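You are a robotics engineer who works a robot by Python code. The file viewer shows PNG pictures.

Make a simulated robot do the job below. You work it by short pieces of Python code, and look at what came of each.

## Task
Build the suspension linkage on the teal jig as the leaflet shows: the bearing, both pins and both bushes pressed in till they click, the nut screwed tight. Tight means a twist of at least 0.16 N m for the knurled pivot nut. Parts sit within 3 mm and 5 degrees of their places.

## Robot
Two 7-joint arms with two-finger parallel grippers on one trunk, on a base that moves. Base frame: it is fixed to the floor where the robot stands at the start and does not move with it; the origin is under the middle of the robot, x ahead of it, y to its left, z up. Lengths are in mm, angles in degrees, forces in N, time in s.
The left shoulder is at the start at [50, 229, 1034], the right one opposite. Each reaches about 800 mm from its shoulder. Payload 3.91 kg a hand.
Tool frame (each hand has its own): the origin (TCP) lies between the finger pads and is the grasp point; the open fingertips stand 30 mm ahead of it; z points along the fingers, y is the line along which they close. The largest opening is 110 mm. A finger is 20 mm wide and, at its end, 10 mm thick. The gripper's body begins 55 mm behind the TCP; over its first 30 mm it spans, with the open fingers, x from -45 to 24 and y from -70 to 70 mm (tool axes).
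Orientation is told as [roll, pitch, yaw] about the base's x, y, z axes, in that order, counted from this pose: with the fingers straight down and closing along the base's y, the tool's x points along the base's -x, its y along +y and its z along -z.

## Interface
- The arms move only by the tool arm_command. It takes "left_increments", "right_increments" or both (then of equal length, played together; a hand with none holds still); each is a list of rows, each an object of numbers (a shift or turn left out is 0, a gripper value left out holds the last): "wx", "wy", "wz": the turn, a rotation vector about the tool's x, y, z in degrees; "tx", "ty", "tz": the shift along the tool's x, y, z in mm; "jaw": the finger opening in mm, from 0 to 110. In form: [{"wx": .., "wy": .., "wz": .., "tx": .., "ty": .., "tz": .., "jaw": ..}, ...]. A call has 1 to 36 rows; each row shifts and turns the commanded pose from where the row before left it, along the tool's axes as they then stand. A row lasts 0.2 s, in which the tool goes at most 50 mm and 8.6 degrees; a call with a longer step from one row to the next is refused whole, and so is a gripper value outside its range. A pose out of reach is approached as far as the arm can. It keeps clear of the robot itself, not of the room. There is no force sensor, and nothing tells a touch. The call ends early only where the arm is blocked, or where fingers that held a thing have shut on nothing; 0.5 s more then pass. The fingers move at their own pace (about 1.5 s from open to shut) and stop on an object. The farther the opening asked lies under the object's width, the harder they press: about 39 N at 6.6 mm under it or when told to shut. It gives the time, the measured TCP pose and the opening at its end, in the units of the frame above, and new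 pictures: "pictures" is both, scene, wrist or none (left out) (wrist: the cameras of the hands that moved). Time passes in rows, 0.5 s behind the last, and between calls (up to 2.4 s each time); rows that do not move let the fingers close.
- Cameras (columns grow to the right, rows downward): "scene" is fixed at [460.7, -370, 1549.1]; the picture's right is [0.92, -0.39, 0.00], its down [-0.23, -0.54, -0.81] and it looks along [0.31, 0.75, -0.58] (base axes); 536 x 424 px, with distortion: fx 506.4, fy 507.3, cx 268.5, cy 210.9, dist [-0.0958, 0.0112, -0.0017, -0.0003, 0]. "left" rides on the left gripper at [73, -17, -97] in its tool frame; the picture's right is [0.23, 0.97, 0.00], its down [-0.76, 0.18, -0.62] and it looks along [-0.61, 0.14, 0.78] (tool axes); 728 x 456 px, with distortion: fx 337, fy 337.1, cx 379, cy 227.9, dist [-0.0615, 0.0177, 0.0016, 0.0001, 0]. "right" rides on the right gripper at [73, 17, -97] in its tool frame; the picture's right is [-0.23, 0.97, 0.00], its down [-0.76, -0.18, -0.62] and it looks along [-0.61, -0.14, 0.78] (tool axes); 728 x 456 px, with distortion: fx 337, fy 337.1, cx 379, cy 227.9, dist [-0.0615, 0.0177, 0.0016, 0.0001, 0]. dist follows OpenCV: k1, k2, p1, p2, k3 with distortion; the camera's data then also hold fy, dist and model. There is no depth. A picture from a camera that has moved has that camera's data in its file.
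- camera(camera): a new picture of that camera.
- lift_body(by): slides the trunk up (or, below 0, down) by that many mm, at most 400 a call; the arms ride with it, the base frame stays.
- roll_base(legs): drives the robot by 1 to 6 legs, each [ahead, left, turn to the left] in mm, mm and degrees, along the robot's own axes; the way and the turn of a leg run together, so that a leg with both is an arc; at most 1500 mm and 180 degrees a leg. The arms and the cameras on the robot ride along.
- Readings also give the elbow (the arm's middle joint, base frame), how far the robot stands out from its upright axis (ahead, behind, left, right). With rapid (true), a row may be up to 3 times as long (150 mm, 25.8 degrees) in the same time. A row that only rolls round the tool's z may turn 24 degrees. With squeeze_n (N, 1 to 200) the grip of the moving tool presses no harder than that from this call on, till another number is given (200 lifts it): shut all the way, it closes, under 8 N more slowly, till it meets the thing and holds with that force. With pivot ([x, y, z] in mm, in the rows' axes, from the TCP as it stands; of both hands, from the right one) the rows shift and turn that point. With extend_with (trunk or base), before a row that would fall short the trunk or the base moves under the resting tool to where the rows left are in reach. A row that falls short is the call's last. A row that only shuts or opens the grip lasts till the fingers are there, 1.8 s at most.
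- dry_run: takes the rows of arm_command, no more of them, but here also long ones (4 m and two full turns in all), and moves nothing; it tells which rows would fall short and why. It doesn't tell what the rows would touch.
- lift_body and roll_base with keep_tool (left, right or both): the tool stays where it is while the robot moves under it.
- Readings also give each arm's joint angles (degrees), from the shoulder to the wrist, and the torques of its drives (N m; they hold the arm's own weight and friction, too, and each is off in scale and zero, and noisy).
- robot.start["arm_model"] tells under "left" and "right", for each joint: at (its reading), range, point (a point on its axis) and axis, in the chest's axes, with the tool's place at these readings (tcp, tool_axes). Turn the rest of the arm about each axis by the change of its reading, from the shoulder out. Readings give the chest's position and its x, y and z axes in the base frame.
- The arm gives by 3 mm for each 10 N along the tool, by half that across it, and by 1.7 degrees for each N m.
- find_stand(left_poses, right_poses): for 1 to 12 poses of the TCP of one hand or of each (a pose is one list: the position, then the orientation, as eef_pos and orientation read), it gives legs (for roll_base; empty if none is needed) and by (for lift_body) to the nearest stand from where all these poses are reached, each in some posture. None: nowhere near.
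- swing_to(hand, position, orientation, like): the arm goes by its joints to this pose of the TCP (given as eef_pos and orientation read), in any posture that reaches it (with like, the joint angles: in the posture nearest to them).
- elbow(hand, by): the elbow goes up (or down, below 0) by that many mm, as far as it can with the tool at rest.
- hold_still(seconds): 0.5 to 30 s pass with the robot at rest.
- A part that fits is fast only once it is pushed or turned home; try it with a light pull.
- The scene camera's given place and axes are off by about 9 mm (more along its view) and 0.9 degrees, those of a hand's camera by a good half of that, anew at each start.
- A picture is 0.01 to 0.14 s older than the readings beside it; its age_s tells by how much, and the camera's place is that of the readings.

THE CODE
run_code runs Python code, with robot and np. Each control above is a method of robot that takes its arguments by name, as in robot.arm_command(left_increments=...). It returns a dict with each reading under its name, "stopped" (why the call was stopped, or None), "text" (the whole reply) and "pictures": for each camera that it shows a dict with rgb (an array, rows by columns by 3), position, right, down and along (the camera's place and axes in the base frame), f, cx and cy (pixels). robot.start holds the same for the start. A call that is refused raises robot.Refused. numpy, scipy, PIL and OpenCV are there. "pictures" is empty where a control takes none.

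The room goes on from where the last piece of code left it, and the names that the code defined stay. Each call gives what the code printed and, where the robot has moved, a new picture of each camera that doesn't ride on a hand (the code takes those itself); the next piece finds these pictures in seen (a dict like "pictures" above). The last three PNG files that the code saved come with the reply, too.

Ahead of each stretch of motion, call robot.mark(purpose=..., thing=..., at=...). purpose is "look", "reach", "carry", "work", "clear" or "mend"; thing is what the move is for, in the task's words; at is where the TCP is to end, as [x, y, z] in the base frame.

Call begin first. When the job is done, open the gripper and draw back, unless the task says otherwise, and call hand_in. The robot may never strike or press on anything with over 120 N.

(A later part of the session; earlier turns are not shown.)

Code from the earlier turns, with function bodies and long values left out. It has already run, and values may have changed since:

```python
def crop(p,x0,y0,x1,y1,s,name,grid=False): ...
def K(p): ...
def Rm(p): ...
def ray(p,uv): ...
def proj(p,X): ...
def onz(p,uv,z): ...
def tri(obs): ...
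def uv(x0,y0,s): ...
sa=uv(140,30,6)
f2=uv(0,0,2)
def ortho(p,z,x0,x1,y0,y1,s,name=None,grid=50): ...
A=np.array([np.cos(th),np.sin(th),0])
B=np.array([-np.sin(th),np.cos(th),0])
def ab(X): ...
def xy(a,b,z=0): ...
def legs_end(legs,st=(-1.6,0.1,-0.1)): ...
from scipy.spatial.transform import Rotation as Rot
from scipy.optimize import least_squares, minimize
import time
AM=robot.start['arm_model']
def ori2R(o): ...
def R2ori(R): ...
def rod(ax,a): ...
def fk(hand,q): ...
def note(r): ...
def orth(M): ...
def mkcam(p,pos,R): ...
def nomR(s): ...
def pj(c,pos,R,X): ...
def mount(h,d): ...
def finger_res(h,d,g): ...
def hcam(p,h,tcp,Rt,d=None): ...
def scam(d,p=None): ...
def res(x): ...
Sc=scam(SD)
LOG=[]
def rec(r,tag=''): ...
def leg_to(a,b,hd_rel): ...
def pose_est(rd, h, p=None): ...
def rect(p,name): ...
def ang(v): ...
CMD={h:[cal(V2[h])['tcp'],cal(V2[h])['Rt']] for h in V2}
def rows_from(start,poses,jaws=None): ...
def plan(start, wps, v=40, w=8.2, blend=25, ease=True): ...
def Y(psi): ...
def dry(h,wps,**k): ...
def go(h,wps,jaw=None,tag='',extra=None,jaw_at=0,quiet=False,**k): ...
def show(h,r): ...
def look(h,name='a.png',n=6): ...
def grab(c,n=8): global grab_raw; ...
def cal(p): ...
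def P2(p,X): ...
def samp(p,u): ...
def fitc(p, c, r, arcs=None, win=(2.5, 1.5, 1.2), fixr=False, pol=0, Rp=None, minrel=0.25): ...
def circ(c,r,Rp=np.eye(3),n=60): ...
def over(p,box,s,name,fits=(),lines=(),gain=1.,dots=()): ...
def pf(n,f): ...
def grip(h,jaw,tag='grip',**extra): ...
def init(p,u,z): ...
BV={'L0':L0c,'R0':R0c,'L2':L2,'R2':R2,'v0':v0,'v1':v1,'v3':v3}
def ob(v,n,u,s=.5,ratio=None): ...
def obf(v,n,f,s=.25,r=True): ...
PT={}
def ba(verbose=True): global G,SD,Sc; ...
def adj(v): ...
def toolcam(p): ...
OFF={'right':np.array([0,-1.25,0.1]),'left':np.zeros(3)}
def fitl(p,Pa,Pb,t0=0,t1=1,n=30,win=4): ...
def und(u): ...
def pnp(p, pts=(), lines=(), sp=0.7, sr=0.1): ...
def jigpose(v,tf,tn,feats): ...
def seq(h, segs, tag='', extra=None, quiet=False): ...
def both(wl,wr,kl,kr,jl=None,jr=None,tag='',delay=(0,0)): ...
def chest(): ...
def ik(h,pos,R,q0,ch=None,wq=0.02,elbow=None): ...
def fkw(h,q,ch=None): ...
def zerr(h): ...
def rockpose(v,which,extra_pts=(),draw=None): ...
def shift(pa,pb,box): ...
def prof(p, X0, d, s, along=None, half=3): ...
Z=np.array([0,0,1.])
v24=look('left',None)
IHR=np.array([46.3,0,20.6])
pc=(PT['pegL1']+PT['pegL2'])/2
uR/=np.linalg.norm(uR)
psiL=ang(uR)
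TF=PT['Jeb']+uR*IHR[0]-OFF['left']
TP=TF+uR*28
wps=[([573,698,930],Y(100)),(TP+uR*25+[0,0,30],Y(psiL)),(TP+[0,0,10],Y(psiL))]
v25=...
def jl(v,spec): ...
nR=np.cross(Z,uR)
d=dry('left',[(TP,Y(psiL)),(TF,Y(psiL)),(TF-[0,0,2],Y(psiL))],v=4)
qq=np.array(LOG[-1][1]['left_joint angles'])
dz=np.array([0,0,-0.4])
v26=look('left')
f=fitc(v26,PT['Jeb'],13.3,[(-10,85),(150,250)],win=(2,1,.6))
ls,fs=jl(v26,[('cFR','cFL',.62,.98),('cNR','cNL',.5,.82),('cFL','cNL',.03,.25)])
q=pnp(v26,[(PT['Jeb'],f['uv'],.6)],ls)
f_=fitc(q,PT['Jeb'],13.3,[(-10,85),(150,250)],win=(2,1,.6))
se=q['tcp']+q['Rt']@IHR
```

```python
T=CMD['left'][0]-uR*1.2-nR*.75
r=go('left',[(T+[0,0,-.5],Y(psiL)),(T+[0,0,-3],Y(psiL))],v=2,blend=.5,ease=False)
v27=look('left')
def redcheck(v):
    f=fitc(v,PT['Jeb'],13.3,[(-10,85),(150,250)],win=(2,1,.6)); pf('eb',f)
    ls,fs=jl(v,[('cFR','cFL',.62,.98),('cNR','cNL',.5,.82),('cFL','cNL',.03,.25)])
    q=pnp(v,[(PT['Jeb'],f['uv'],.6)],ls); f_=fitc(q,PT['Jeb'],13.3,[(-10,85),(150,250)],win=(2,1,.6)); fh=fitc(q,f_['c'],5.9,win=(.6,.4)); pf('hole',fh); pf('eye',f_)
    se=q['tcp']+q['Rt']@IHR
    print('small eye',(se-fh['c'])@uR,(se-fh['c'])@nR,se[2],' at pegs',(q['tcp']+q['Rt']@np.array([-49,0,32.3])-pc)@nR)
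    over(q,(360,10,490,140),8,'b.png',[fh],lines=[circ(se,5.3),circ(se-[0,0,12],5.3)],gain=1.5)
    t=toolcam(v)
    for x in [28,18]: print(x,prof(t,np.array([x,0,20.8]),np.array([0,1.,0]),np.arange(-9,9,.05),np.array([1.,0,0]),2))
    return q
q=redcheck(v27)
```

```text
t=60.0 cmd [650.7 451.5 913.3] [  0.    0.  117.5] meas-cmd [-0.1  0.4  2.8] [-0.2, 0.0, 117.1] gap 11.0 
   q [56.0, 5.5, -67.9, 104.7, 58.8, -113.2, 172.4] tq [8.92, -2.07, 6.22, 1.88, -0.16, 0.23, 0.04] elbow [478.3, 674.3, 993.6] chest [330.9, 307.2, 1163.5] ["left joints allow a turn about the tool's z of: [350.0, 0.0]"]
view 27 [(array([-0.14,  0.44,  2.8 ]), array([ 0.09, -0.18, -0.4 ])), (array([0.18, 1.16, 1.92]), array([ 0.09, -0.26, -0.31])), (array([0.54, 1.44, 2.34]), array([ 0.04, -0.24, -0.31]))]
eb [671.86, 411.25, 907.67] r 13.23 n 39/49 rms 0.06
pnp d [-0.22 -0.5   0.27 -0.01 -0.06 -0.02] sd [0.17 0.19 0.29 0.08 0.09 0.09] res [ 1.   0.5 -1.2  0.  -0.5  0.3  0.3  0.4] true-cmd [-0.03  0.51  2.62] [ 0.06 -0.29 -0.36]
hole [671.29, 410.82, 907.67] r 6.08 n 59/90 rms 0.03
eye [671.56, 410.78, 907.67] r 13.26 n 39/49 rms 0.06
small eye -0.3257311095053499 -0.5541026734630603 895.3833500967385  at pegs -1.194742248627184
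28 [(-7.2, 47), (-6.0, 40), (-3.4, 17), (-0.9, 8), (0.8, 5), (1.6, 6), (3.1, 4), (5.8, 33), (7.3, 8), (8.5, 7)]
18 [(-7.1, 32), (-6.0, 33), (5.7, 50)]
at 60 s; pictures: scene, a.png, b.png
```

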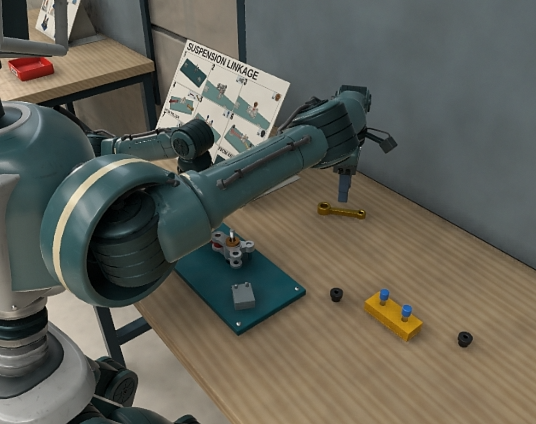

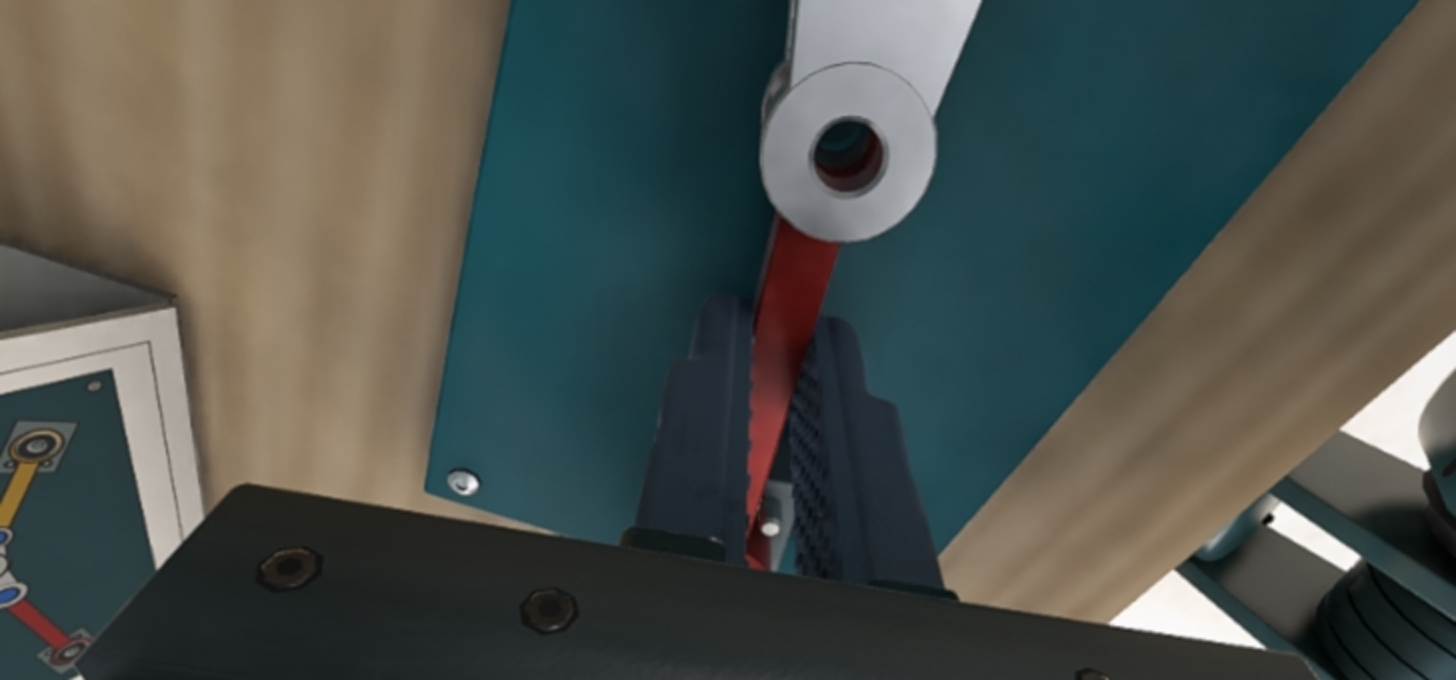

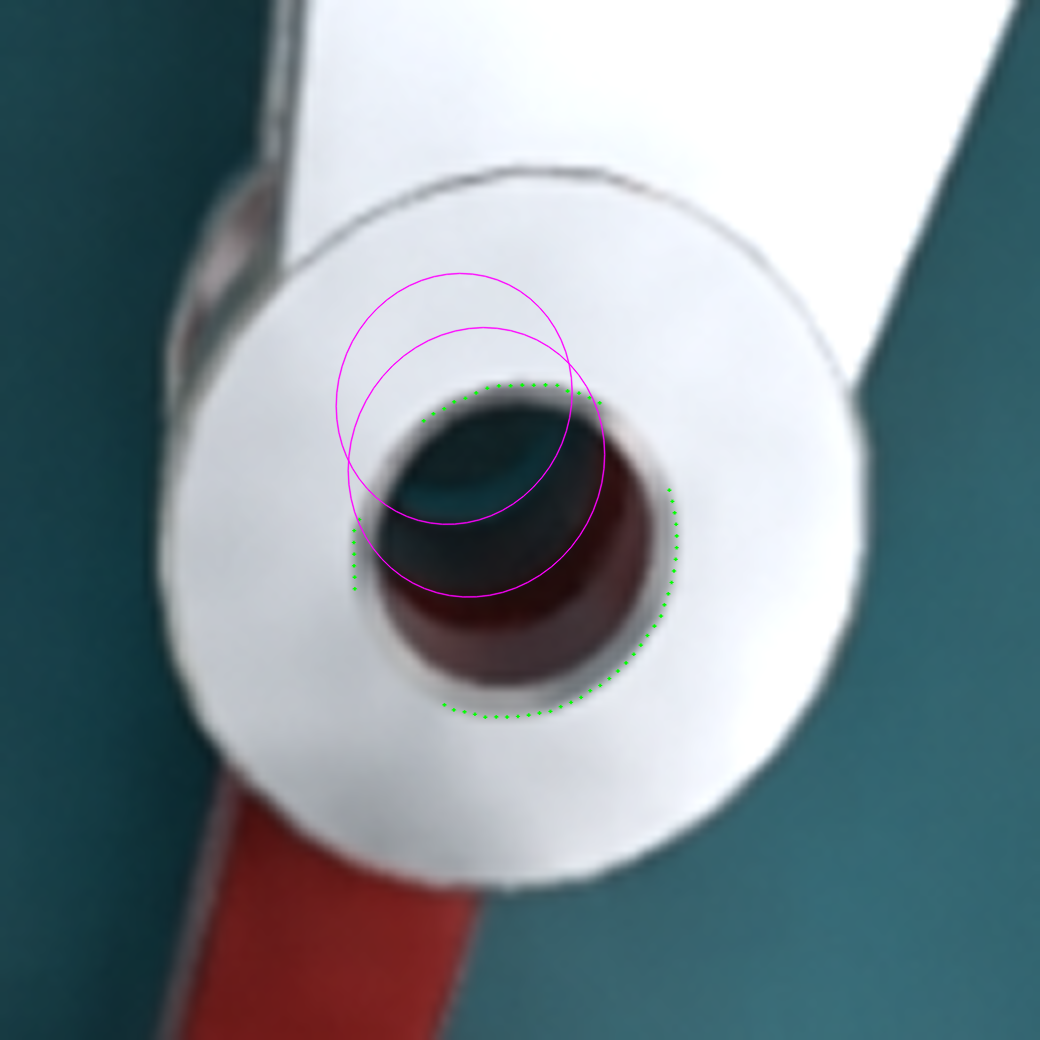

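```python
q3=adj('v3'); print('rib',ab(onz(q3,f2(287,571),852)),ab(onz(Sc,sa(815,825),852)),ab(onz(adj('v9'),f2(214,616),852)),'base',ab(onz(q3,(40+410/7-.5,215+92/7-.5),852)),ab(onz(Sc,sa(962,886),851)))
for n in ['washer','nut','lfTR','lfBR','lfBL']: print(n,ab(PT[n]))
print('back edge',ab(onz(adj('v10'),f2(133,20),850)),ab(onz(adj('v10'),f2(122,20),850)),'front',ab(onz(adj('v22'),f2(1380,140),850)))
def amax(hd): return np.interp(abs(hd),[0,2,16,30,45,76,90],[440,440,403,370,364,390,390])
def bodypts(h,q,ch):
    t,R,p=fkw(h,q,ch); S_=[]
    for s in np.linspace(0,1,7): S_.append((p[1]+(p[3]-p[1])*s,52))
    S_.append((p[3],62))
    for s in np.linspace(0,1,13): S_.append((p[3]+(p[5]-p[3])*s,45))
    for z in [-190,-165,-140,-115]: S_.append((t+R@[0,0,z],48))
    for y in [-50,-25,0,25,50]:
        for z in [-75,-100]: S_.append((t+R@[0,y,z],28))
    for x,y,z,r_ in [(-30,20,-75,22),(-30,-20,-75,22),(-30,20,-105,22),(-30,-20,-105,22),(82,17*(1 if h=='right' else -1),-108,30),(55,0,-125,22)]: S_.append((t+R@[x,y,z],r_))
    for y in [-28,28]:
        for z in [-40,-15,10]: S_.append((t+R@[0,y,z],13))
    return t,R,np.array([s[0] for s in S_]),np.array([s[1] for s in S_])
def clear(P_,rad):
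    a=P_@A;b=P_@B;z=P_[:,2]
    d=np.array([1049-899,1113-850.]);L=np.linalg.norm(d);d/=L
    s=np.clip((a-899)*d[0]+(z-850)*d[1],0,L); db=np.maximum(0,np.maximum(317-b,b-738))
    leaf=np.sqrt((a-899-s*d[0])**2+(z-850-s*d[1])**2+db**2)*np.where(db>0,1,1)-rad
    return leaf,1226-a-rad
def opt(h,X,x0,margin=18,zmax=1283,amx=amax,fix=None):
    rg=np.array(AM[h]['range'])
    def un(x): return x[:7],(xy(x[7],x[8],x[10]),Rot.from_euler('z',16.5+x[9],degrees=True).as_matrix())
    def f(x):
        q,ch=un(x); t,R,P_,rad=bodypts(h,q,ch); l,w=clear(P_,rad)
        r=[t+R[:,2]*26-X,[300*R[2,1]],8*R[:2,2],np.minimum(l-margin,0),np.minimum(w-10,0),[max(0,x[7]-amx(x[9]))],[max(0,28-q[3])]]
        if fix is not None: r.append(x[7:]-fix)
        return np.concatenate(r)
    lo=np.r_[rg[:,0]+6,200,-60,-120,1000];hi=np.r_[rg[:,1]-6,450,450,120,zmax]
    s=least_squares(f,np.clip(x0,lo+.1,hi-.1),bounds=(lo,hi),max_nfev=80,x_scale=np.r_[np.ones(7),5,5,1,5]); q,ch=un(s.x); t,R,P_,rad=bodypts(h,q,ch); l,w=clear(P_,rad)
    return dict(cost=round(s.cost,1),x=s.x,tilt=round(np.degrees(np.arccos(-R[2,2])),1),ori=R2ori(R),leaf=round(l.min()),wall=round(w.min()),err=round(np.linalg.norm(s.fun[:4]),1))
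t0=time.time()
for n,X in [('washer',xy(1147,372,854)),('nut',xy(1143,468,864))]:
  for h,hd in [('right',76),('left',-76)]:
    rs=[]
    for b0,zz in [(100,1150),(300,1280)]:
      for psi in [110,290]:
        ch=(xy(388,b0,zz),Rot.from_euler('z',16.5+hd,degrees=True).as_matrix())
        q0=[90,70,-150,40,-30,60,0] if h=='right' else [90,70,-140,40,130,-60,0]
        q0[6]=(-180-(psi-35)+180)%360-180 if h=='right' else (psi-35+180)%360-180
        q,e=ik(h,X+[0,0,26],Y(psi),q0,ch=ch); rs.append(opt(h,X,np.r_[q,388,b0,hd,zz]))
    for r_ in sorted(rs,key=lambda r:r['cost'])[:2]: print(n,h,r_)
print(time.time()-t0)
```

```text
rib [1080.2  404.5  852. ] [1073.6  399.1  852. ] [1079.5  406.4  852. ] base [1089.3  320.2  852. ] [1090.7  322.6  851. ]
washer [1146.2  371.5  856.8]
nut [1140.7  465.1  869.5]
lfTR [1048.7  319.3 1114. ]
lfBR [898.1 318.6 853.2]
lfBL [891.6 737.1 856.7]
back edge [1226.5  149.6  850. ] [1229.   150.6  850. ] front [571.5 196.4 850. ]
washer right {'cost': np.float64(0.3), 'x': array([  91.6,   82.4,  -74.7,   48. ,  -95.3,  103.5,  -98.1,  390.1,
        175.9,   78.2, 1000. ]), 'tilt': np.float64(5.9), 'ori': array([  0. ,   5.9, -21.5]), 'leaf': 18, 'wall': 10, 'err': np.float64(0.1)}
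washer right {'cost': np.float64(4.1), 'x': array([  55.6,   78.9,  -25.9,   53.2, -110.7,  109. ,   97.6,  390.7,
        175.4,   77.7, 1000. ]), 'tilt': np.float64(3.4), 'ori': array([ -0.2,  -3.4, 144.2]), 'leaf': 17, 'wall': 9, 'err': np.float64(2.1)}
washer left {'cost': np.float64(3.4), 'x': array([  54.4,  113.4, -137.6,   28. ,  155.5,  -63.3,   52. ,  389. ,
        -31.1,  -74.8, 1060.5]), 'tilt': np.float64(19.0), 'ori': array([  0. , -19. ,  93.2]), 'leaf': 18, 'wall': 10, 'err': np.float64(0.1)}
washer left {'cost': np.float64(167.4), 'x': array([ -60. ,   97.7,  -16.5,   50.8,  158. ,  -49.9,  -22.7,  398.3,
        371.2,  -78.3, 1279.1]), 'tilt': np.float64(5.5), 'ori': array([ -0. ,   5.5, -17.9]), 'leaf': 9, 'wall': 10, 'err': np.float64(11.8)}
nut right {'cost': np.float64(64.4), 'x': array([ -49.6,   99.6,  -36.1,   51.7,   -3.4,   50. , -164.2,  394.9,
        450. ,   80.9, 1271.9]), 'tilt': np.float64(5.5), 'ori': array([-0. ,  5.5,  1.8]), 'leaf': 11, 'wall': 14, 'err': np.float64(7.3)}
nut right {'cost': np.float64(67.5), 'x': array([ -43.8,   98. ,  -41.3,   51.4,   -8.4,   49.9,  165.6,  395. ,
        450. ,   82.8, 1274.6]), 'tilt': np.float64(5.5), 'ori': array([ 0. ,  5.5, 35.7]), 'leaf': 11, 'wall': 14, 'err': np.float64(7.4)}
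nut left {'cost': np.float64(73.8), 'x': array([ -60. ,   98. ,  -16.9,   50.5,  158. ,  -51. ,  -24.1,  395.3,
        450. ,  -77.1, 1282.3]), 'tilt': np.float64(6.4), 'ori': array([ -0. ,   6.4, -18.2]), 'leaf': 11, 'wall': 12, 'err': np.float64(7.7)}
nut left {'cost': np.float64(115.6), 'x': array([ -29.2,   96.2,  -42.6,   55.1,  158. ,  -45.9, -120.5,  395.7,
        450. ,  -76. , 1283. ]), 'tilt': np.float64(3.8), 'ori': array([  -0.4,   -3.8, -111.4]), 'leaf': 10, 'wall': 9, 'err': np.float64(9.7)}
5.478001117706299
at 60 s; pictures: none, as the robot has not moved
```

```python
robot.mark(purpose='clear',thing='red link',at=[455,745,1030])
T=CMD['left'][0]+nR*.45+uR*.1+[0,0,1]
r=seq('left',[('m',[(T,Y(psiL))],dict(v=5)),('j',24),('m',[(T+uR*5+[0,0,20],Y(psiL-1)),(T+uR*12+[0,0,60],Y(psiL-8))],dict(v=25))])
v28=look('left')
r=go('left',[([455,745,1030],Y(65))],v=45,jaw=46)
ls,fs=jl(v28,[('cFR','cFL',.68,.98),('cNR','cNL',.55,.8)])
f=fitc(v28,PT['Jeb'],13.3,[(-10,85),(150,250)],win=(2,1,.6)); q=pnp(v28,[(PT['Jeb'],f['uv'],.6)],ls); f=fitc(q,PT['Jeb'],13.3,[(-10,85),(150,250)],win=(2,1,.6)); pf('eye',f)
c=PT['Jeb']+uR*110; c[2]=900.5; fb_=fitc(q,c,14.7,[(30,270)],win=(2.5,1,.8)); pf('big',fb_); print((fb_['c']-f['c'])@uR,(fb_['c']-f['c'])@nR)
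for t in [22,40,60,80]:
    X=f['c']+uR*t; X[2]=895.2; print(t,prof(q,X,nR,np.arange(-9,9,.05),uR))
over(q,(300,0,480,290),4,'b.png',[f,fb_],gain=1.5)
```

```text
t=61.9 cmd [644.7 462.  974.3] [  0.    0.  109.5] meas-cmd [-1.1 -0.5  0.1] [-0.3, -0.1, 109.7] gap 23.6 
   q [65.3, 7.1, -66.6, 108.0, 70.4, -115.2, 170.3] tq [10.5, -2.03, 7.63, 0.9, 0.03, -0.09, 0.11] elbow [491.6, 691.1, 1040.8] chest [331.0, 307.2, 1164.2] ["left joints allow a turn about the tool's z of: [340.0, 0.0]"]
view 28 [(array([-1.15, -0.48,  0.1 ]), array([ 0.19, -0.25,  0.2 ])), (array([-1.07,  0.28, -0.51]), array([ 0.14, -0.33,  0.13])), (array([-2.13,  1.04,  0.53]), array([ 0.06, -0.2 ,  0.09]))]
t=64.2 cmd [ 455.  745. 1030.] [ 0.  0. 65.] meas-cmd [-1.  -0.5  0.3] [0.0, 0.1, 65.0] gap 45.8 
   q [81.3, 78.8, -68.4, 129.4, 97.1, -101.1, 85.4] tq [5.74, 1.08, 6.84, -2.11, 0.0, -0.03, 0.14] elbow [170.3, 829.4, 1160.0] chest [331.6, 306.7, 1165.4] ["left joints allow a turn about the tool's z of: [250.0, -80.0]"]
pnp d [ 0.31 -0.77  0.21 -0.   -0.03 -0.01] sd [0.24 0.25 0.47 0.1  0.09 0.09] res [ 0.6 -0.2 -0.7 -0.1 -0.3  0.3] true-cmd [-1.14 -0.49  0.25] [ 0.13 -0.29  0.13]
eye [671.46, 410.83, 907.67] r 13.24 n 36/49 rms 0.06
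big [620.91, 508.17, 900.5] r 14.67 n 48/60 rms 0.14
109.67689000050414 -0.10331418711032936
22 [(-6.1, 56), (5.7, 62)]
40 [(-6.1, 63), (5.7, 66)]
60 [(-6.2, 70), (5.5, 81)]
80 [(-6.1, 64), (5.5, 65), (8.1, 7)]
at 64 s; pictures: scene, a.png, b.png
```

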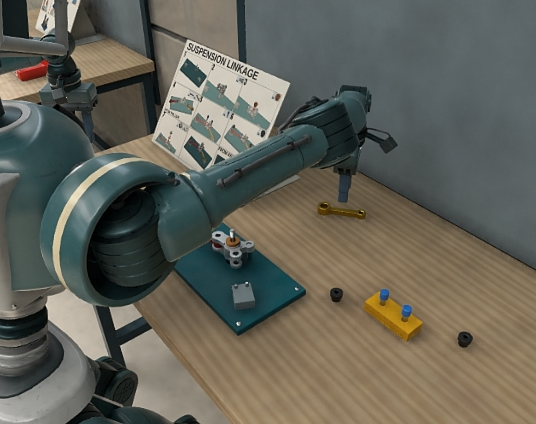

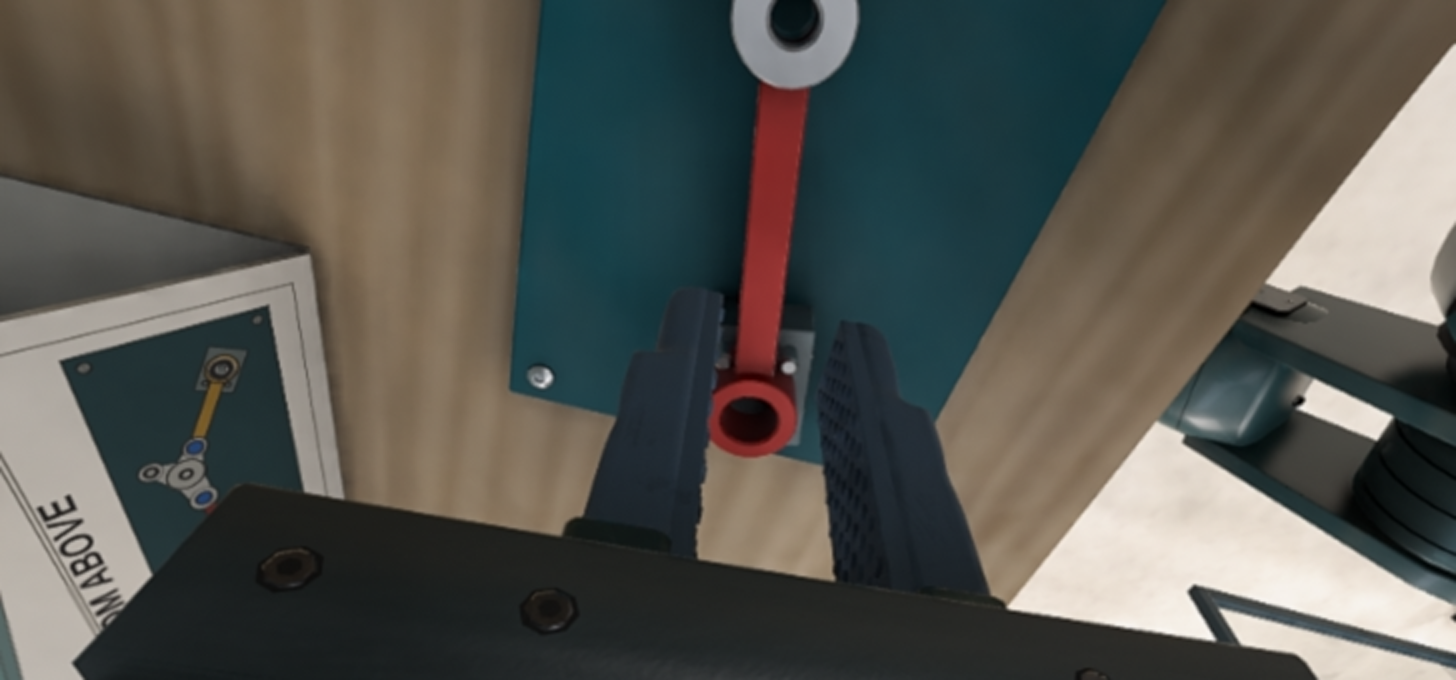

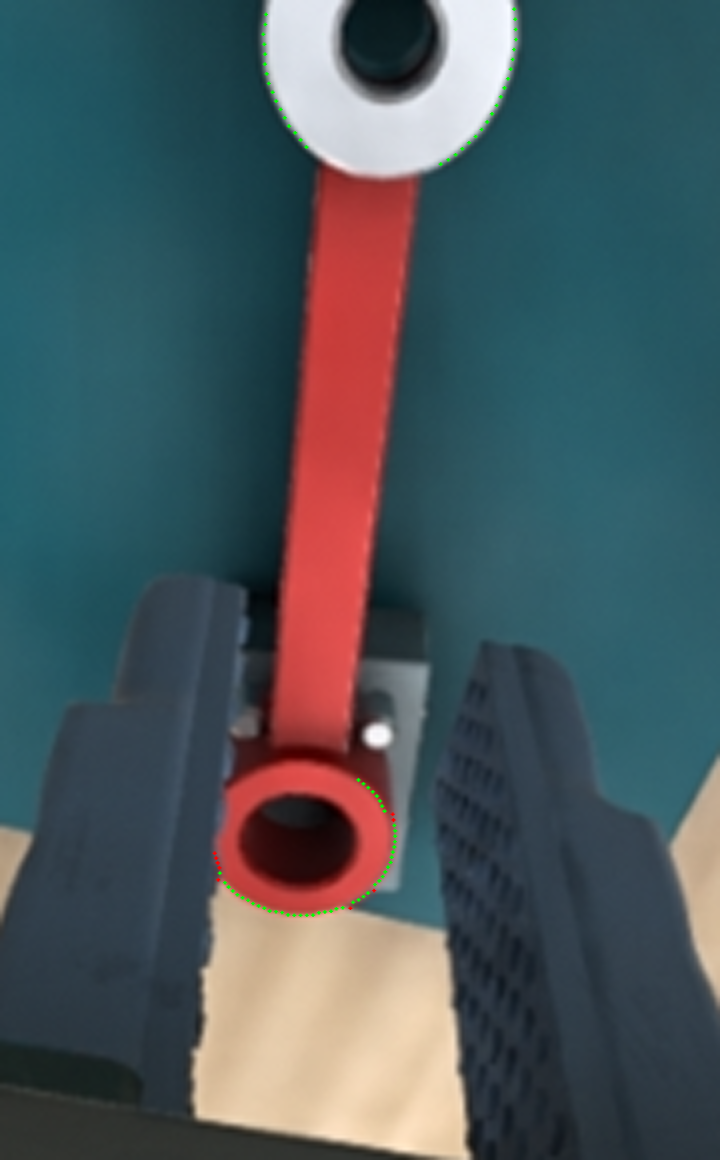

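```python
REDBIG=fb_['c'].copy()
gd=PT['gold_big']-PT['gold_small']; gd[2]=0; gd/=np.linalg.norm(gd); psiG=ang(gd); Gp=PT['gold_small']+gd*28; print(Gp,psiG)
OFF['right']=np.array([0,-1.1,0.6])
T=Gp-OFF['right']; T[2]=882
robot.mark(purpose='reach',thing='gold link',at=[float(x) for x in T])
d=dry('right',[(T+[0,0,18],Y(psiG+.1)),(T,Y(psiG+.1))],v=18)
if 'every row' in d['text']:
    r=seq('right',[('m',[(T+[0,0,18],Y(psiG+.1)),(T,Y(psiG+.1))],dict(v=18),25),('j',0)])
    v29=look('right',None)
    f=fitc(v29,PT['gold_small'],10.4,[(-180,105)],win=(1.5,1,.8)); pf('small',f)
    t=toolcam(v29); c=v29['Rt'].T@(f['c']-v29['tcp']); print(c); f2_=fitc(t,c,6,win=(1,.6)); pf('hole',f2_)
    over(v29,(0,0,728,340),2,'a.png',[f,f2_]); IHG=c
```

```text
[986.6 434.6 862. ] 144.04364529405885
5 every row is in reach
t=65.9 cmd [986.6 435.7 882. ] [  0.    0.  144.1] meas-cmd [-1.2 -0.8  0.8] [0.2, 0.0, 144.3] gap 10.7 
   q [91.3, 15.9, -122.8, 39.5, -63.2, 71.3, 85.1] tq [16.39, -0.22, 3.95, -3.02, -0.09, 0.01, 0.04] elbow [785.5, 231.8, 1162.2] chest [331.5, 306.8, 1165.4] ["right joints allow a turn about the tool's z of: [90.0, -260.0]"]
view 29 [(array([-1.23, -0.8 ,  0.8 ]), array([-0.16,  0.12,  0.16])), (array([ 0.63, -0.73,  0.76]), array([-0.23,  0.08,  0.06])), (array([-0.73, -0.2 ,  0.95]), array([-0.23,  0.08,  0.2 ]))]
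small [1009.86, 417.92, 861.95] r 10.73 n 49/72 rms 0.07
[29.2  0.1 20.9]
hole [28.75, 0.52, 20.91] r 5.73 n 55/90 rms 0.10
at 66 s; pictures: scene, a.png
```

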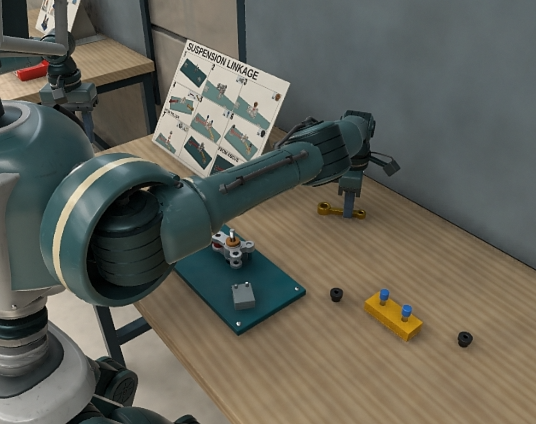

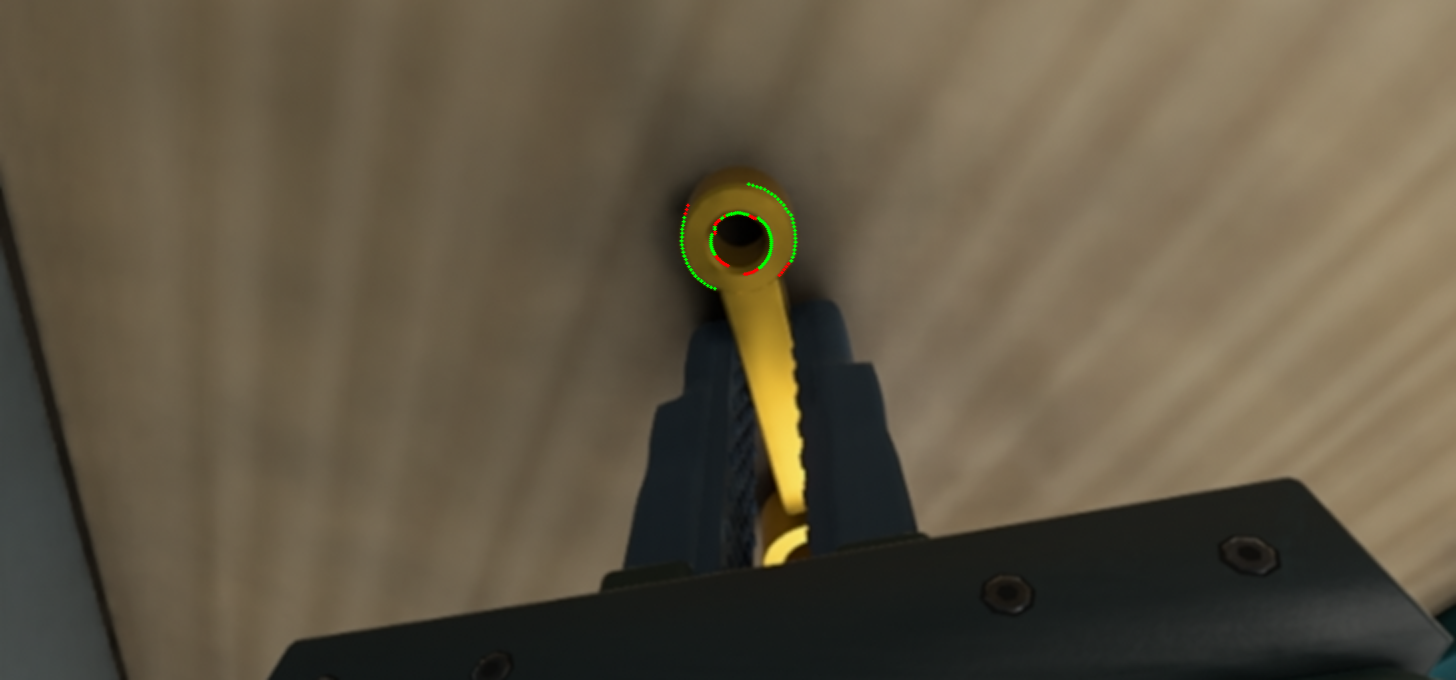

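```python
IHG=np.array([29.0,0.15,20.9])
pcG=(PT['pegR1']+PT['pegR2'])/2; uG=pcG-PT['Jea']; uG[2]=0; print(np.linalg.norm(uG)); uG/=np.linalg.norm(uG); print(ang(uG),ang(PT['pegR1']-PT['pegR2'])+90-360)
psiGJ=-101.3; uG=np.array([np.cos(np.radians(psiGJ)),np.sin(np.radians(psiGJ)),0])
TF=PT['Jea']+uG*IHG[0]-OFF['right']; TF[2]=917
robot.mark(purpose='carry',thing='gold link',at=[float(x) for x in TF])
print(LOG[-1][1]['trunk travel left (down, up)'])
r=rec(robot.lift_body(by=115),'lift'); print(r['text'])
for h in CMD: CMD[h][0]=CMD[h][0]+[0,0,115]
wps=[(TF+uG*32+[22,0,42],Y(psiGJ-4))]
d=dry('right',wps+[(TF+uG*26,Y(psiGJ)),(TF,Y(psiGJ)),(TF+[0,0,60],Y(psiGJ))],v=25)
if 'every row' in d['text'] and not r['stopped']:
    r=go('right',wps,v=32)
    v30=look('right')
```

```text
68.57180142508228
-101.81720221195272 -100.65844434839414
[-384.0, 119.0]
t: 67.8
left_eef_pos: [455.6, 744.8, 1145.4]
left_orientation: [0.1, 0.1, 65.1]
left_finger_gap: 45.8
left_joint angles: [83.0, 78.8, -70.2, 129.4, 97.3, -101.0, 85.5]
left_joint torques: [6.61, 1.25, 7.55, -2.01, 0.09, -0.04, 0.08]
left_elbow: [170.7, 828.4, 1277.6]
right_eef_pos: [986.5, 434.5, 996.8]
right_orientation: [0.2, 0.0, 144.3]
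right_finger_gap: 10.6
right_joint angles: [91.5, 15.8, -123.4, 39.5, -62.7, 71.2, 85.0]
right_joint torques: [17.28, 0.27, 4.01, -2.81, -0.07, 0.06, 0.05]
right_elbow: [783.8, 231.8, 1274.0]
trunk travel left (down, up): [-499.0, 4.0]
robot x, y, heading: [326.5, 306.3, 30.5]
stands out: [691.0, 295.0, 594.0, 368.0]
chest position: [330.1, 308.0, 1278.9]
chest axes: [[0.8607, 0.5091, -0.0002], [-0.5091, 0.8607, 0.0], [0.0002, 0.0001, 1.0]]
20 every row is in reach
t=71.3 cmd [695.9 288.5 959. ] [   0.     0.  -105.3] meas-cmd [0.1 0.3 0. ] [-0.2, 0.1, -105.5] gap 10.6 
   q [94.5, 52.6, -125.1, 131.2, -109.8, 64.8, 38.4] tq [9.21, -0.77, 5.06, 0.71, -0.02, -0.1, 0.02] elbow [783.2, 33.3, 1283.1] chest [329.9, 307.9, 1279.0] ["right joints allow a turn about the tool's z of: [140.0, -210.0]"]
view 30 [(array([0.05, 0.25, 0.  ]), array([ 0.15,  0.17, -0.2 ])), (array([0.26, 2.21, 0.92]), array([ 0.05,  0.1 , -0.32])), (array([ 1.3 , -0.35,  1.65]), array([-0.03,  0.18, -0.18]))]
at 71 s; pictures: scene, a.png
```

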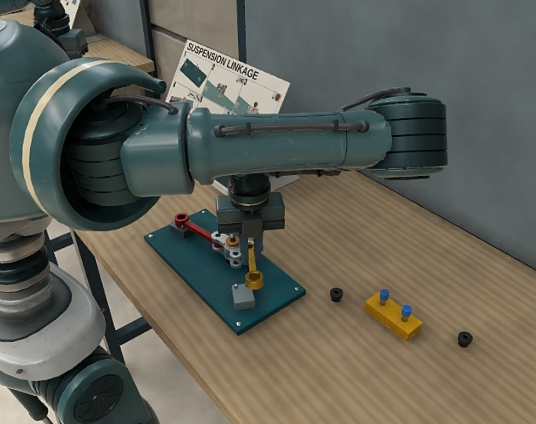

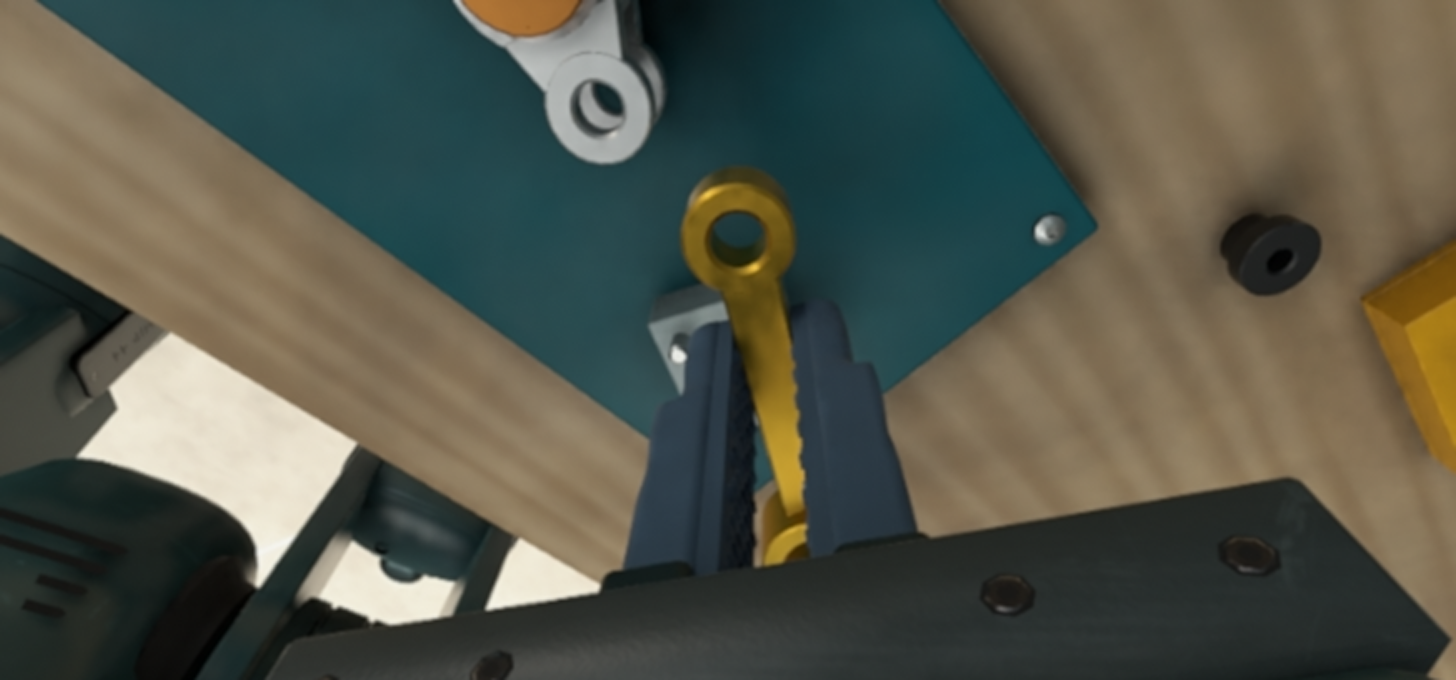

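```python
BV['v30']=v30
f=fitc(v30,PT['Jea'],11.2,[(130,390)],win=(2,1,.6)); pf('ea',f); obf('v30','Jea',f,.6)
fb1=fitc(v30,PT['bush1'],4,win=(2,1,.6)); pf('bush hole',fb1); obf('v30','bush1',fb1,.4,False)
ob('v30','scrFR',f2(1049,229),.6); ob('v30','cFR',f2(1100,226),.7)
crop(v30,315,135,375,205,12,'b.png',True); crop(v30,595,90,728,240,6,'c.png',True)
fi=fitc(toolcam(v30),IHG,10.5,[(-140,140)],win=(1,.6)); pf('inhand',fi); fh=fitc(toolcam(v30),IHG,5.6,win=(1,.6)); pf('inhand hole',fh)
over(v30,(255,10,425,160),6,'a.png',[f,fi,fh],gain=1.4)
```

```text
ea [685.8, 346.91, 906.03] r 11.15 n 64/65 rms 0.05
bush hole [832.53, 212.26, 869.09] r 3.72 n 90/90 rms 0.14
inhand [29.27, 0.03, 20.9] r 10.75 n 55/70 rms 0.08
inhand hole [29.74, -0.15, 20.9] r 5.58 n 69/90 rms 0.10
at 71 s; pictures: b.png, c.png, a.png
```

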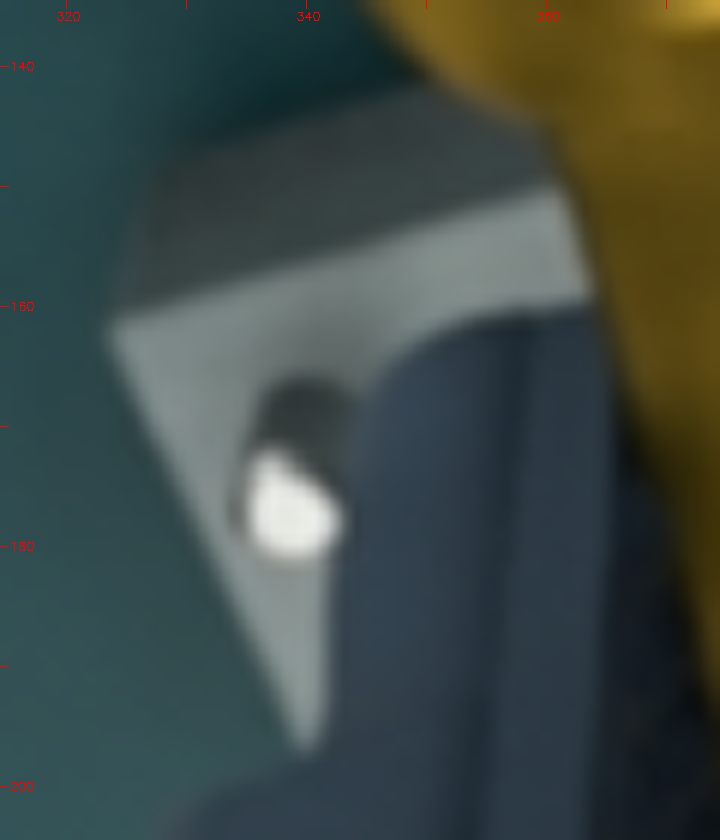

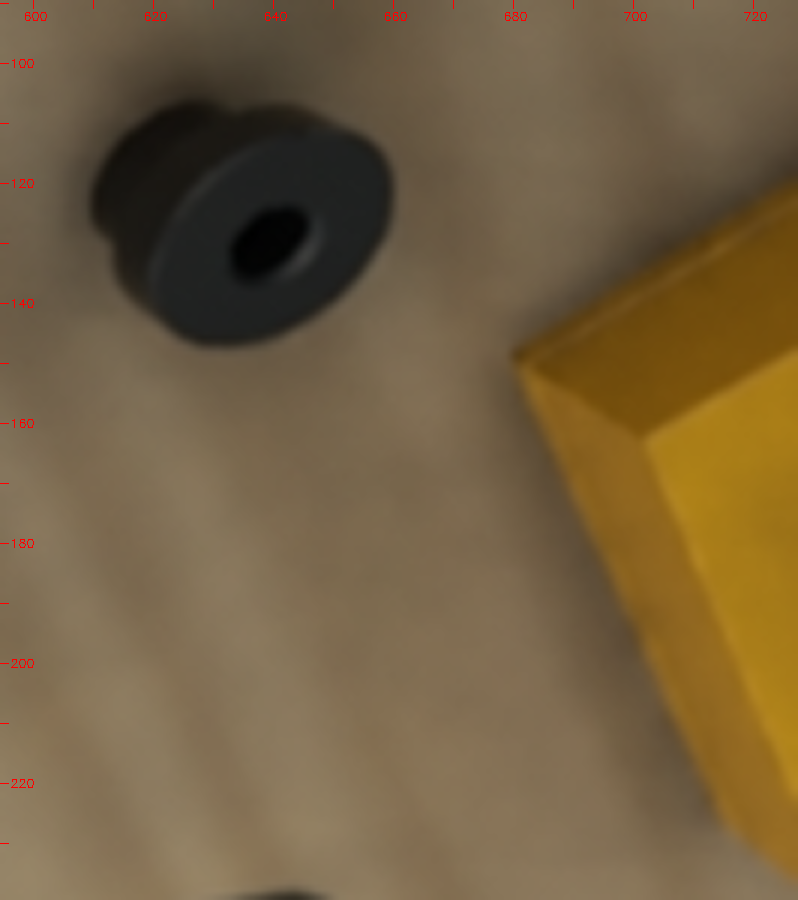

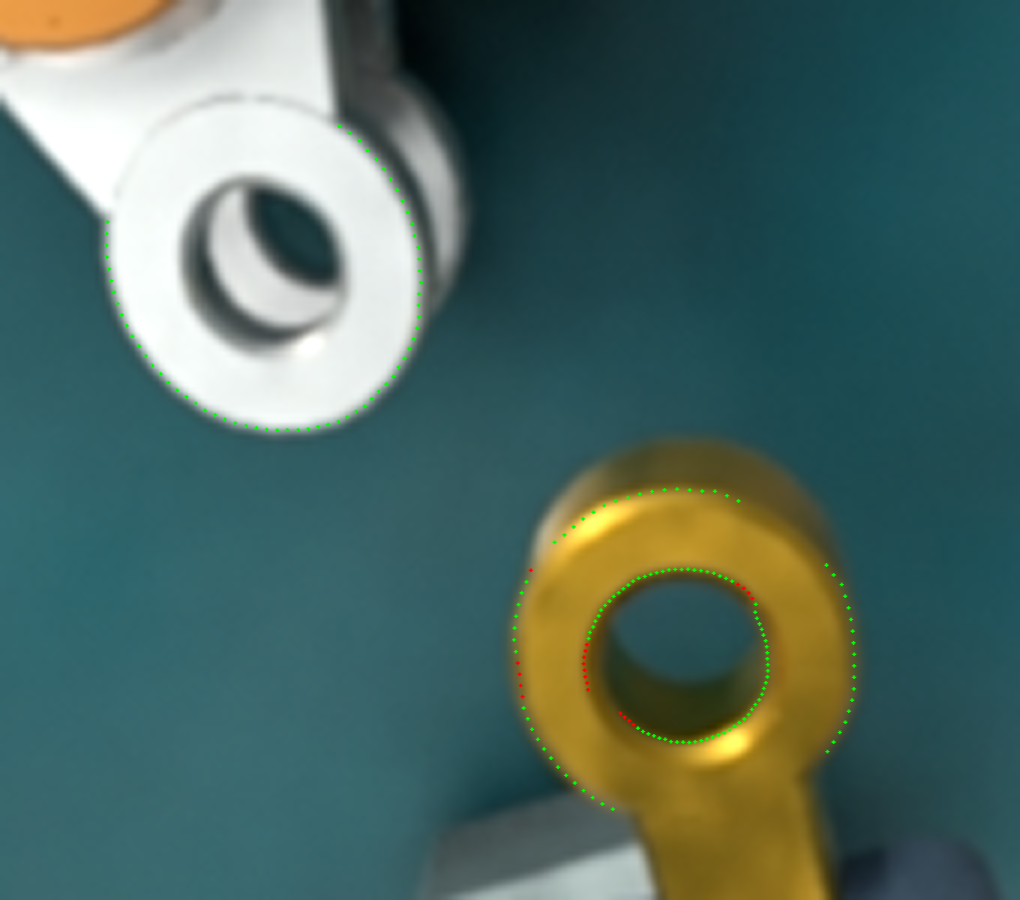

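```python
c30=uv(315,135,12); d30=uv(595,90,6)
fb1=fitc(v30,PT['bush1'],12.7,[(-120,60)],win=(2,1,.6)); pf('bush',fb1)
ob('v30','bush1',d30(273,247),.6); ob('v30','pegR1',c30(290,510),.6); ob('v30','hNL',d30(638,440),.7)
ba(['Jhub','Jea','Jeb','stud','post','cNL','cFR','cNR','cFL','pegR1','pegR2','bush1','bush2','pin1','pin2','hNL'])
q=adj('v30'); print('true-cmd',q['tcp']-q['cmd'][0],Rot.from_matrix(q['Rt']@q['cmd'][1].T).as_rotvec(degrees=True))
cn=onz(q,c30(103,325),883.3); e1=onz(q,c30(555,183),883.3); e2=onz(q,c30(303,750),883.3); print(cn,ang(e1-cn),ang(e2-cn))
fa=fitc(q,PT['Jea'],11.2,[(130,390)],win=(2,1,.6)); pf('ea',fa)
pcG=(PT['pegR1']+PT['pegR2'])/2; print(ang(pcG-fa['c']),np.linalg.norm((pcG-fa['c'])[:2]),np.linalg.norm(PT['pegR1']-PT['pegR2']))
pg=onz(q,c30(290,510),889.2); print(pg)
over(q,(255,10,345,100),10,'a.png',lines=[circ(fa['c']-[0,0,22.5],5.2),circ(fa['c']-[0,0,6.5],5.2),circ(fa['c']-[0,0,6.5],11.5),circ(fa['c']-[0,0,22.5],11.5)],gain=1.3)
```

```text
bush [832.74, 212.23, 869.09] r 11.85 n 45/45 rms 0.08
rms 0.4856115067394203 outl [('v8', 'stud', [2.2, -0.4])]
L [-3.07 -1.45 -1.82  0.39 -0.28  0.04] [0.28 0.16 0.62 0.05 0.07 0.06]
R [ 0.26 -2.45 -5.96 -0.13  0.12  0.21] [0.29 0.14 0.62 0.04 0.07 0.05]
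[  9.56  30.1   55.71  23.14 -63.72  45.96  25.19] [  4.14  13.99 -11.75  -0.24   0.45   0.07]
Jea [685.88 347.2  906.04] [0.28 0.29 1.15] 11.23
Jeb [671.33 410.66 907.77] [0.3  0.44 0.88] 13.22
Jhub [690.8  377.35 907.76] [0.24 0.29 0.86] 11.08
bush1 [833.21 211.64 869.24] [0.42 0.5  0.9 ] 0
bush2 [983.21  30.13 869.2 ] [1.07 1.01 0.91] 0
cFL [690.76 569.68 862.57] [0.51 0.66 0.89] 0
cFR [787.38 245.68 862.58] [0.51 0.58 0.89] 0
cNL [537.74 524.17 862.6 ] [0.52 0.6  0.87] 0
cNR [635.65 199.35 862.6 ] [1.23 1.51 0.9 ] 0
hNL [868.01 168.47 870.55] [0.44 0.61 0.89] 0
pegR1 [661.58 281.24 889.6 ] [0.48 0.49 0.85] 0
pegR2 [681.78 277.99 889.6 ] [0.96 0.83 0.87] 0
pin1 [893.46 151.42 900.04] [0.52 0.78 0.89] 0
pin2 [908.11 103.21 900.04] [0.66 0.84 0.9 ] 0
post [720.91 367.59 899.62] [0.26 0.31 0.94] 0
stud [690.82 377.36 938.48] [0.24 0.29 0.76] 4.09
v23 [ 0.34  0.02  0.15  0.01 -0.01 -0.01]
v22 [-0.27  0.1   0.09 -0.02 -0.03 -0.  ]
v30 [ 0.1   0.22  0.17 -0.01 -0.03 -0.01]
true-cmd [0.6 0.9 1. ] [ 0.   0.1 -0.2]
[656.7 291.6 883.3] -10.517674895662214 -100.96382240205209
ea [685.91, 347.19, 906.04] r 11.18 n 64/65 rms 0.05
-101.88410008236077 69.06042246624469 20.46071968350741
[661.4 280.9 889.2]
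at 71 s; pictures: a.png
```

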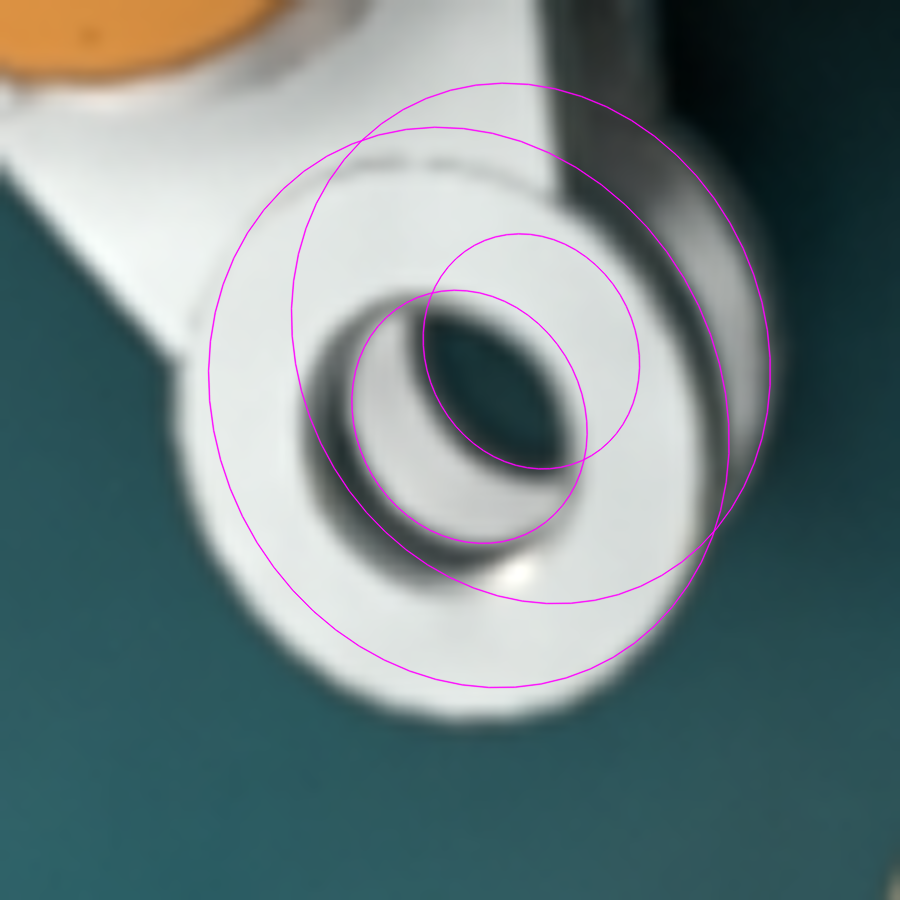

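```python
IHG=np.array([29.2,0.05,20.9]); OFF['right']=np.array([0.1,0.6,0.9])
psiGJ=-101.6; uG=np.array([np.cos(np.radians(psiGJ)),np.sin(np.radians(psiGJ)),0]); nG=np.cross(Z,uG); pcG=np.array([671.7,279.1,889.3])
TF=PT['Jea']+uG*IHG[0]-OFF['right']; TF[2]=917.2; TP=TF+uG*26
r=go('right',[(TP+[0,0,16],Y(psiGJ)),(TP,Y(psiGJ))],v=10,blend=7)
v31=look('right')
def goldcheck(v,spec):
    f=fitc(v,PT['Jea'],11.2,[(130,215),(300,390)],win=(2,1,.6)); pf('ea',f)
    ls,fs=jl(v,spec)
    q=pnp(v,[(PT['Jea'],f['uv'],.5)],ls); f_=fitc(q,PT['Jea'],11.2,[(130,215),(300,390)],win=(1,.6)); fh=fitc(q,f_['c'],5.9,win=(.6,.4)); pf('hole',fh); pf('eye',f_)
    se=q['tcp']+q['Rt']@IHG
    print('small eye',(se-f_['c'])@uG,(se-f_['c'])@nG,se[2],' at pegs',(q['tcp']+q['Rt']@np.array([-((pcG-q['tcp'])@uG),0,32.9])-pcG)@nG)
    over(q,(0,0,728,340),2,'a.png',fs+[f],dots=[PT['pegR1'],PT['pegR2']])
    over(q,(300,40,440,180),7,'b.png',[fh],lines=[circ(se,5.3),circ(se-[0,0,12],5.3)],gain=1.3)
    return q
q=goldcheck(v31,[('cFR','cFL',.03,.25),('cNR','cNL',.15,.45),('cFR','cNR',.03,.3)])
print('shift in hand',shift(v30,v31,(362,150,395,165)),shift(v30,v31,(383,250,402,280)))
```

```text
t=72.8 cmd [674.7 292.5 917.2] [   0.     0.  -101.6] meas-cmd [-0.6  0.6  1.3] [-0.1, -0.1, -101.6] gap 10.6 
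   q [84.8, 48.8, -124.3, 129.4, -119.1, 63.9, 40.8] tq [9.12, 0.65, 4.92, 2.11, -0.06, -0.06, 0.06] elbow [789.2, 54.4, 1247.6] chest [329.9, 308.0, 1279.0] ["right joints allow a turn about the tool's z of: [140.0, -220.0]"]
view 31 [(array([-0.58,  0.58,  1.3 ]), array([-0.08,  0.12, -0.  ])), (array([-1.3 ,  1.9 ,  0.43]), array([-0.01,  0.08, -0.07])), (array([0.65, 1.36, 2.02]), array([-0.02,  0.18,  0.11]))]
ea [686.21, 347.74, 906.04] r 11.24 n 41/45 rms 0.09
pnp d [-0.24 -0.52 -0.49  0.06 -0.02  0.06] sd [0.14 0.16 0.29 0.1  0.08 0.09] res [-0.3  0.9 -0.1 -0.7 -0.5 -0.2 -0.9 -0.3] true-cmd [-0.65  0.76  0.76] [0.02 0.1  0.08]
hole [685.98, 347.28, 906.04] r 6.07 n 62/90 rms 0.04
eye [685.98, 347.28, 906.04] r 11.20 n 39/45 rms 0.08
small eye 26.102673261514635 -0.8755632617410452 897.0632829990931  at pegs -0.6081513513305792
shift in hand [-0.83, -9.4, 0.61] [-0.22, 0.45, 0.98]
at 73 s; pictures: scene, a.png, b.png
```

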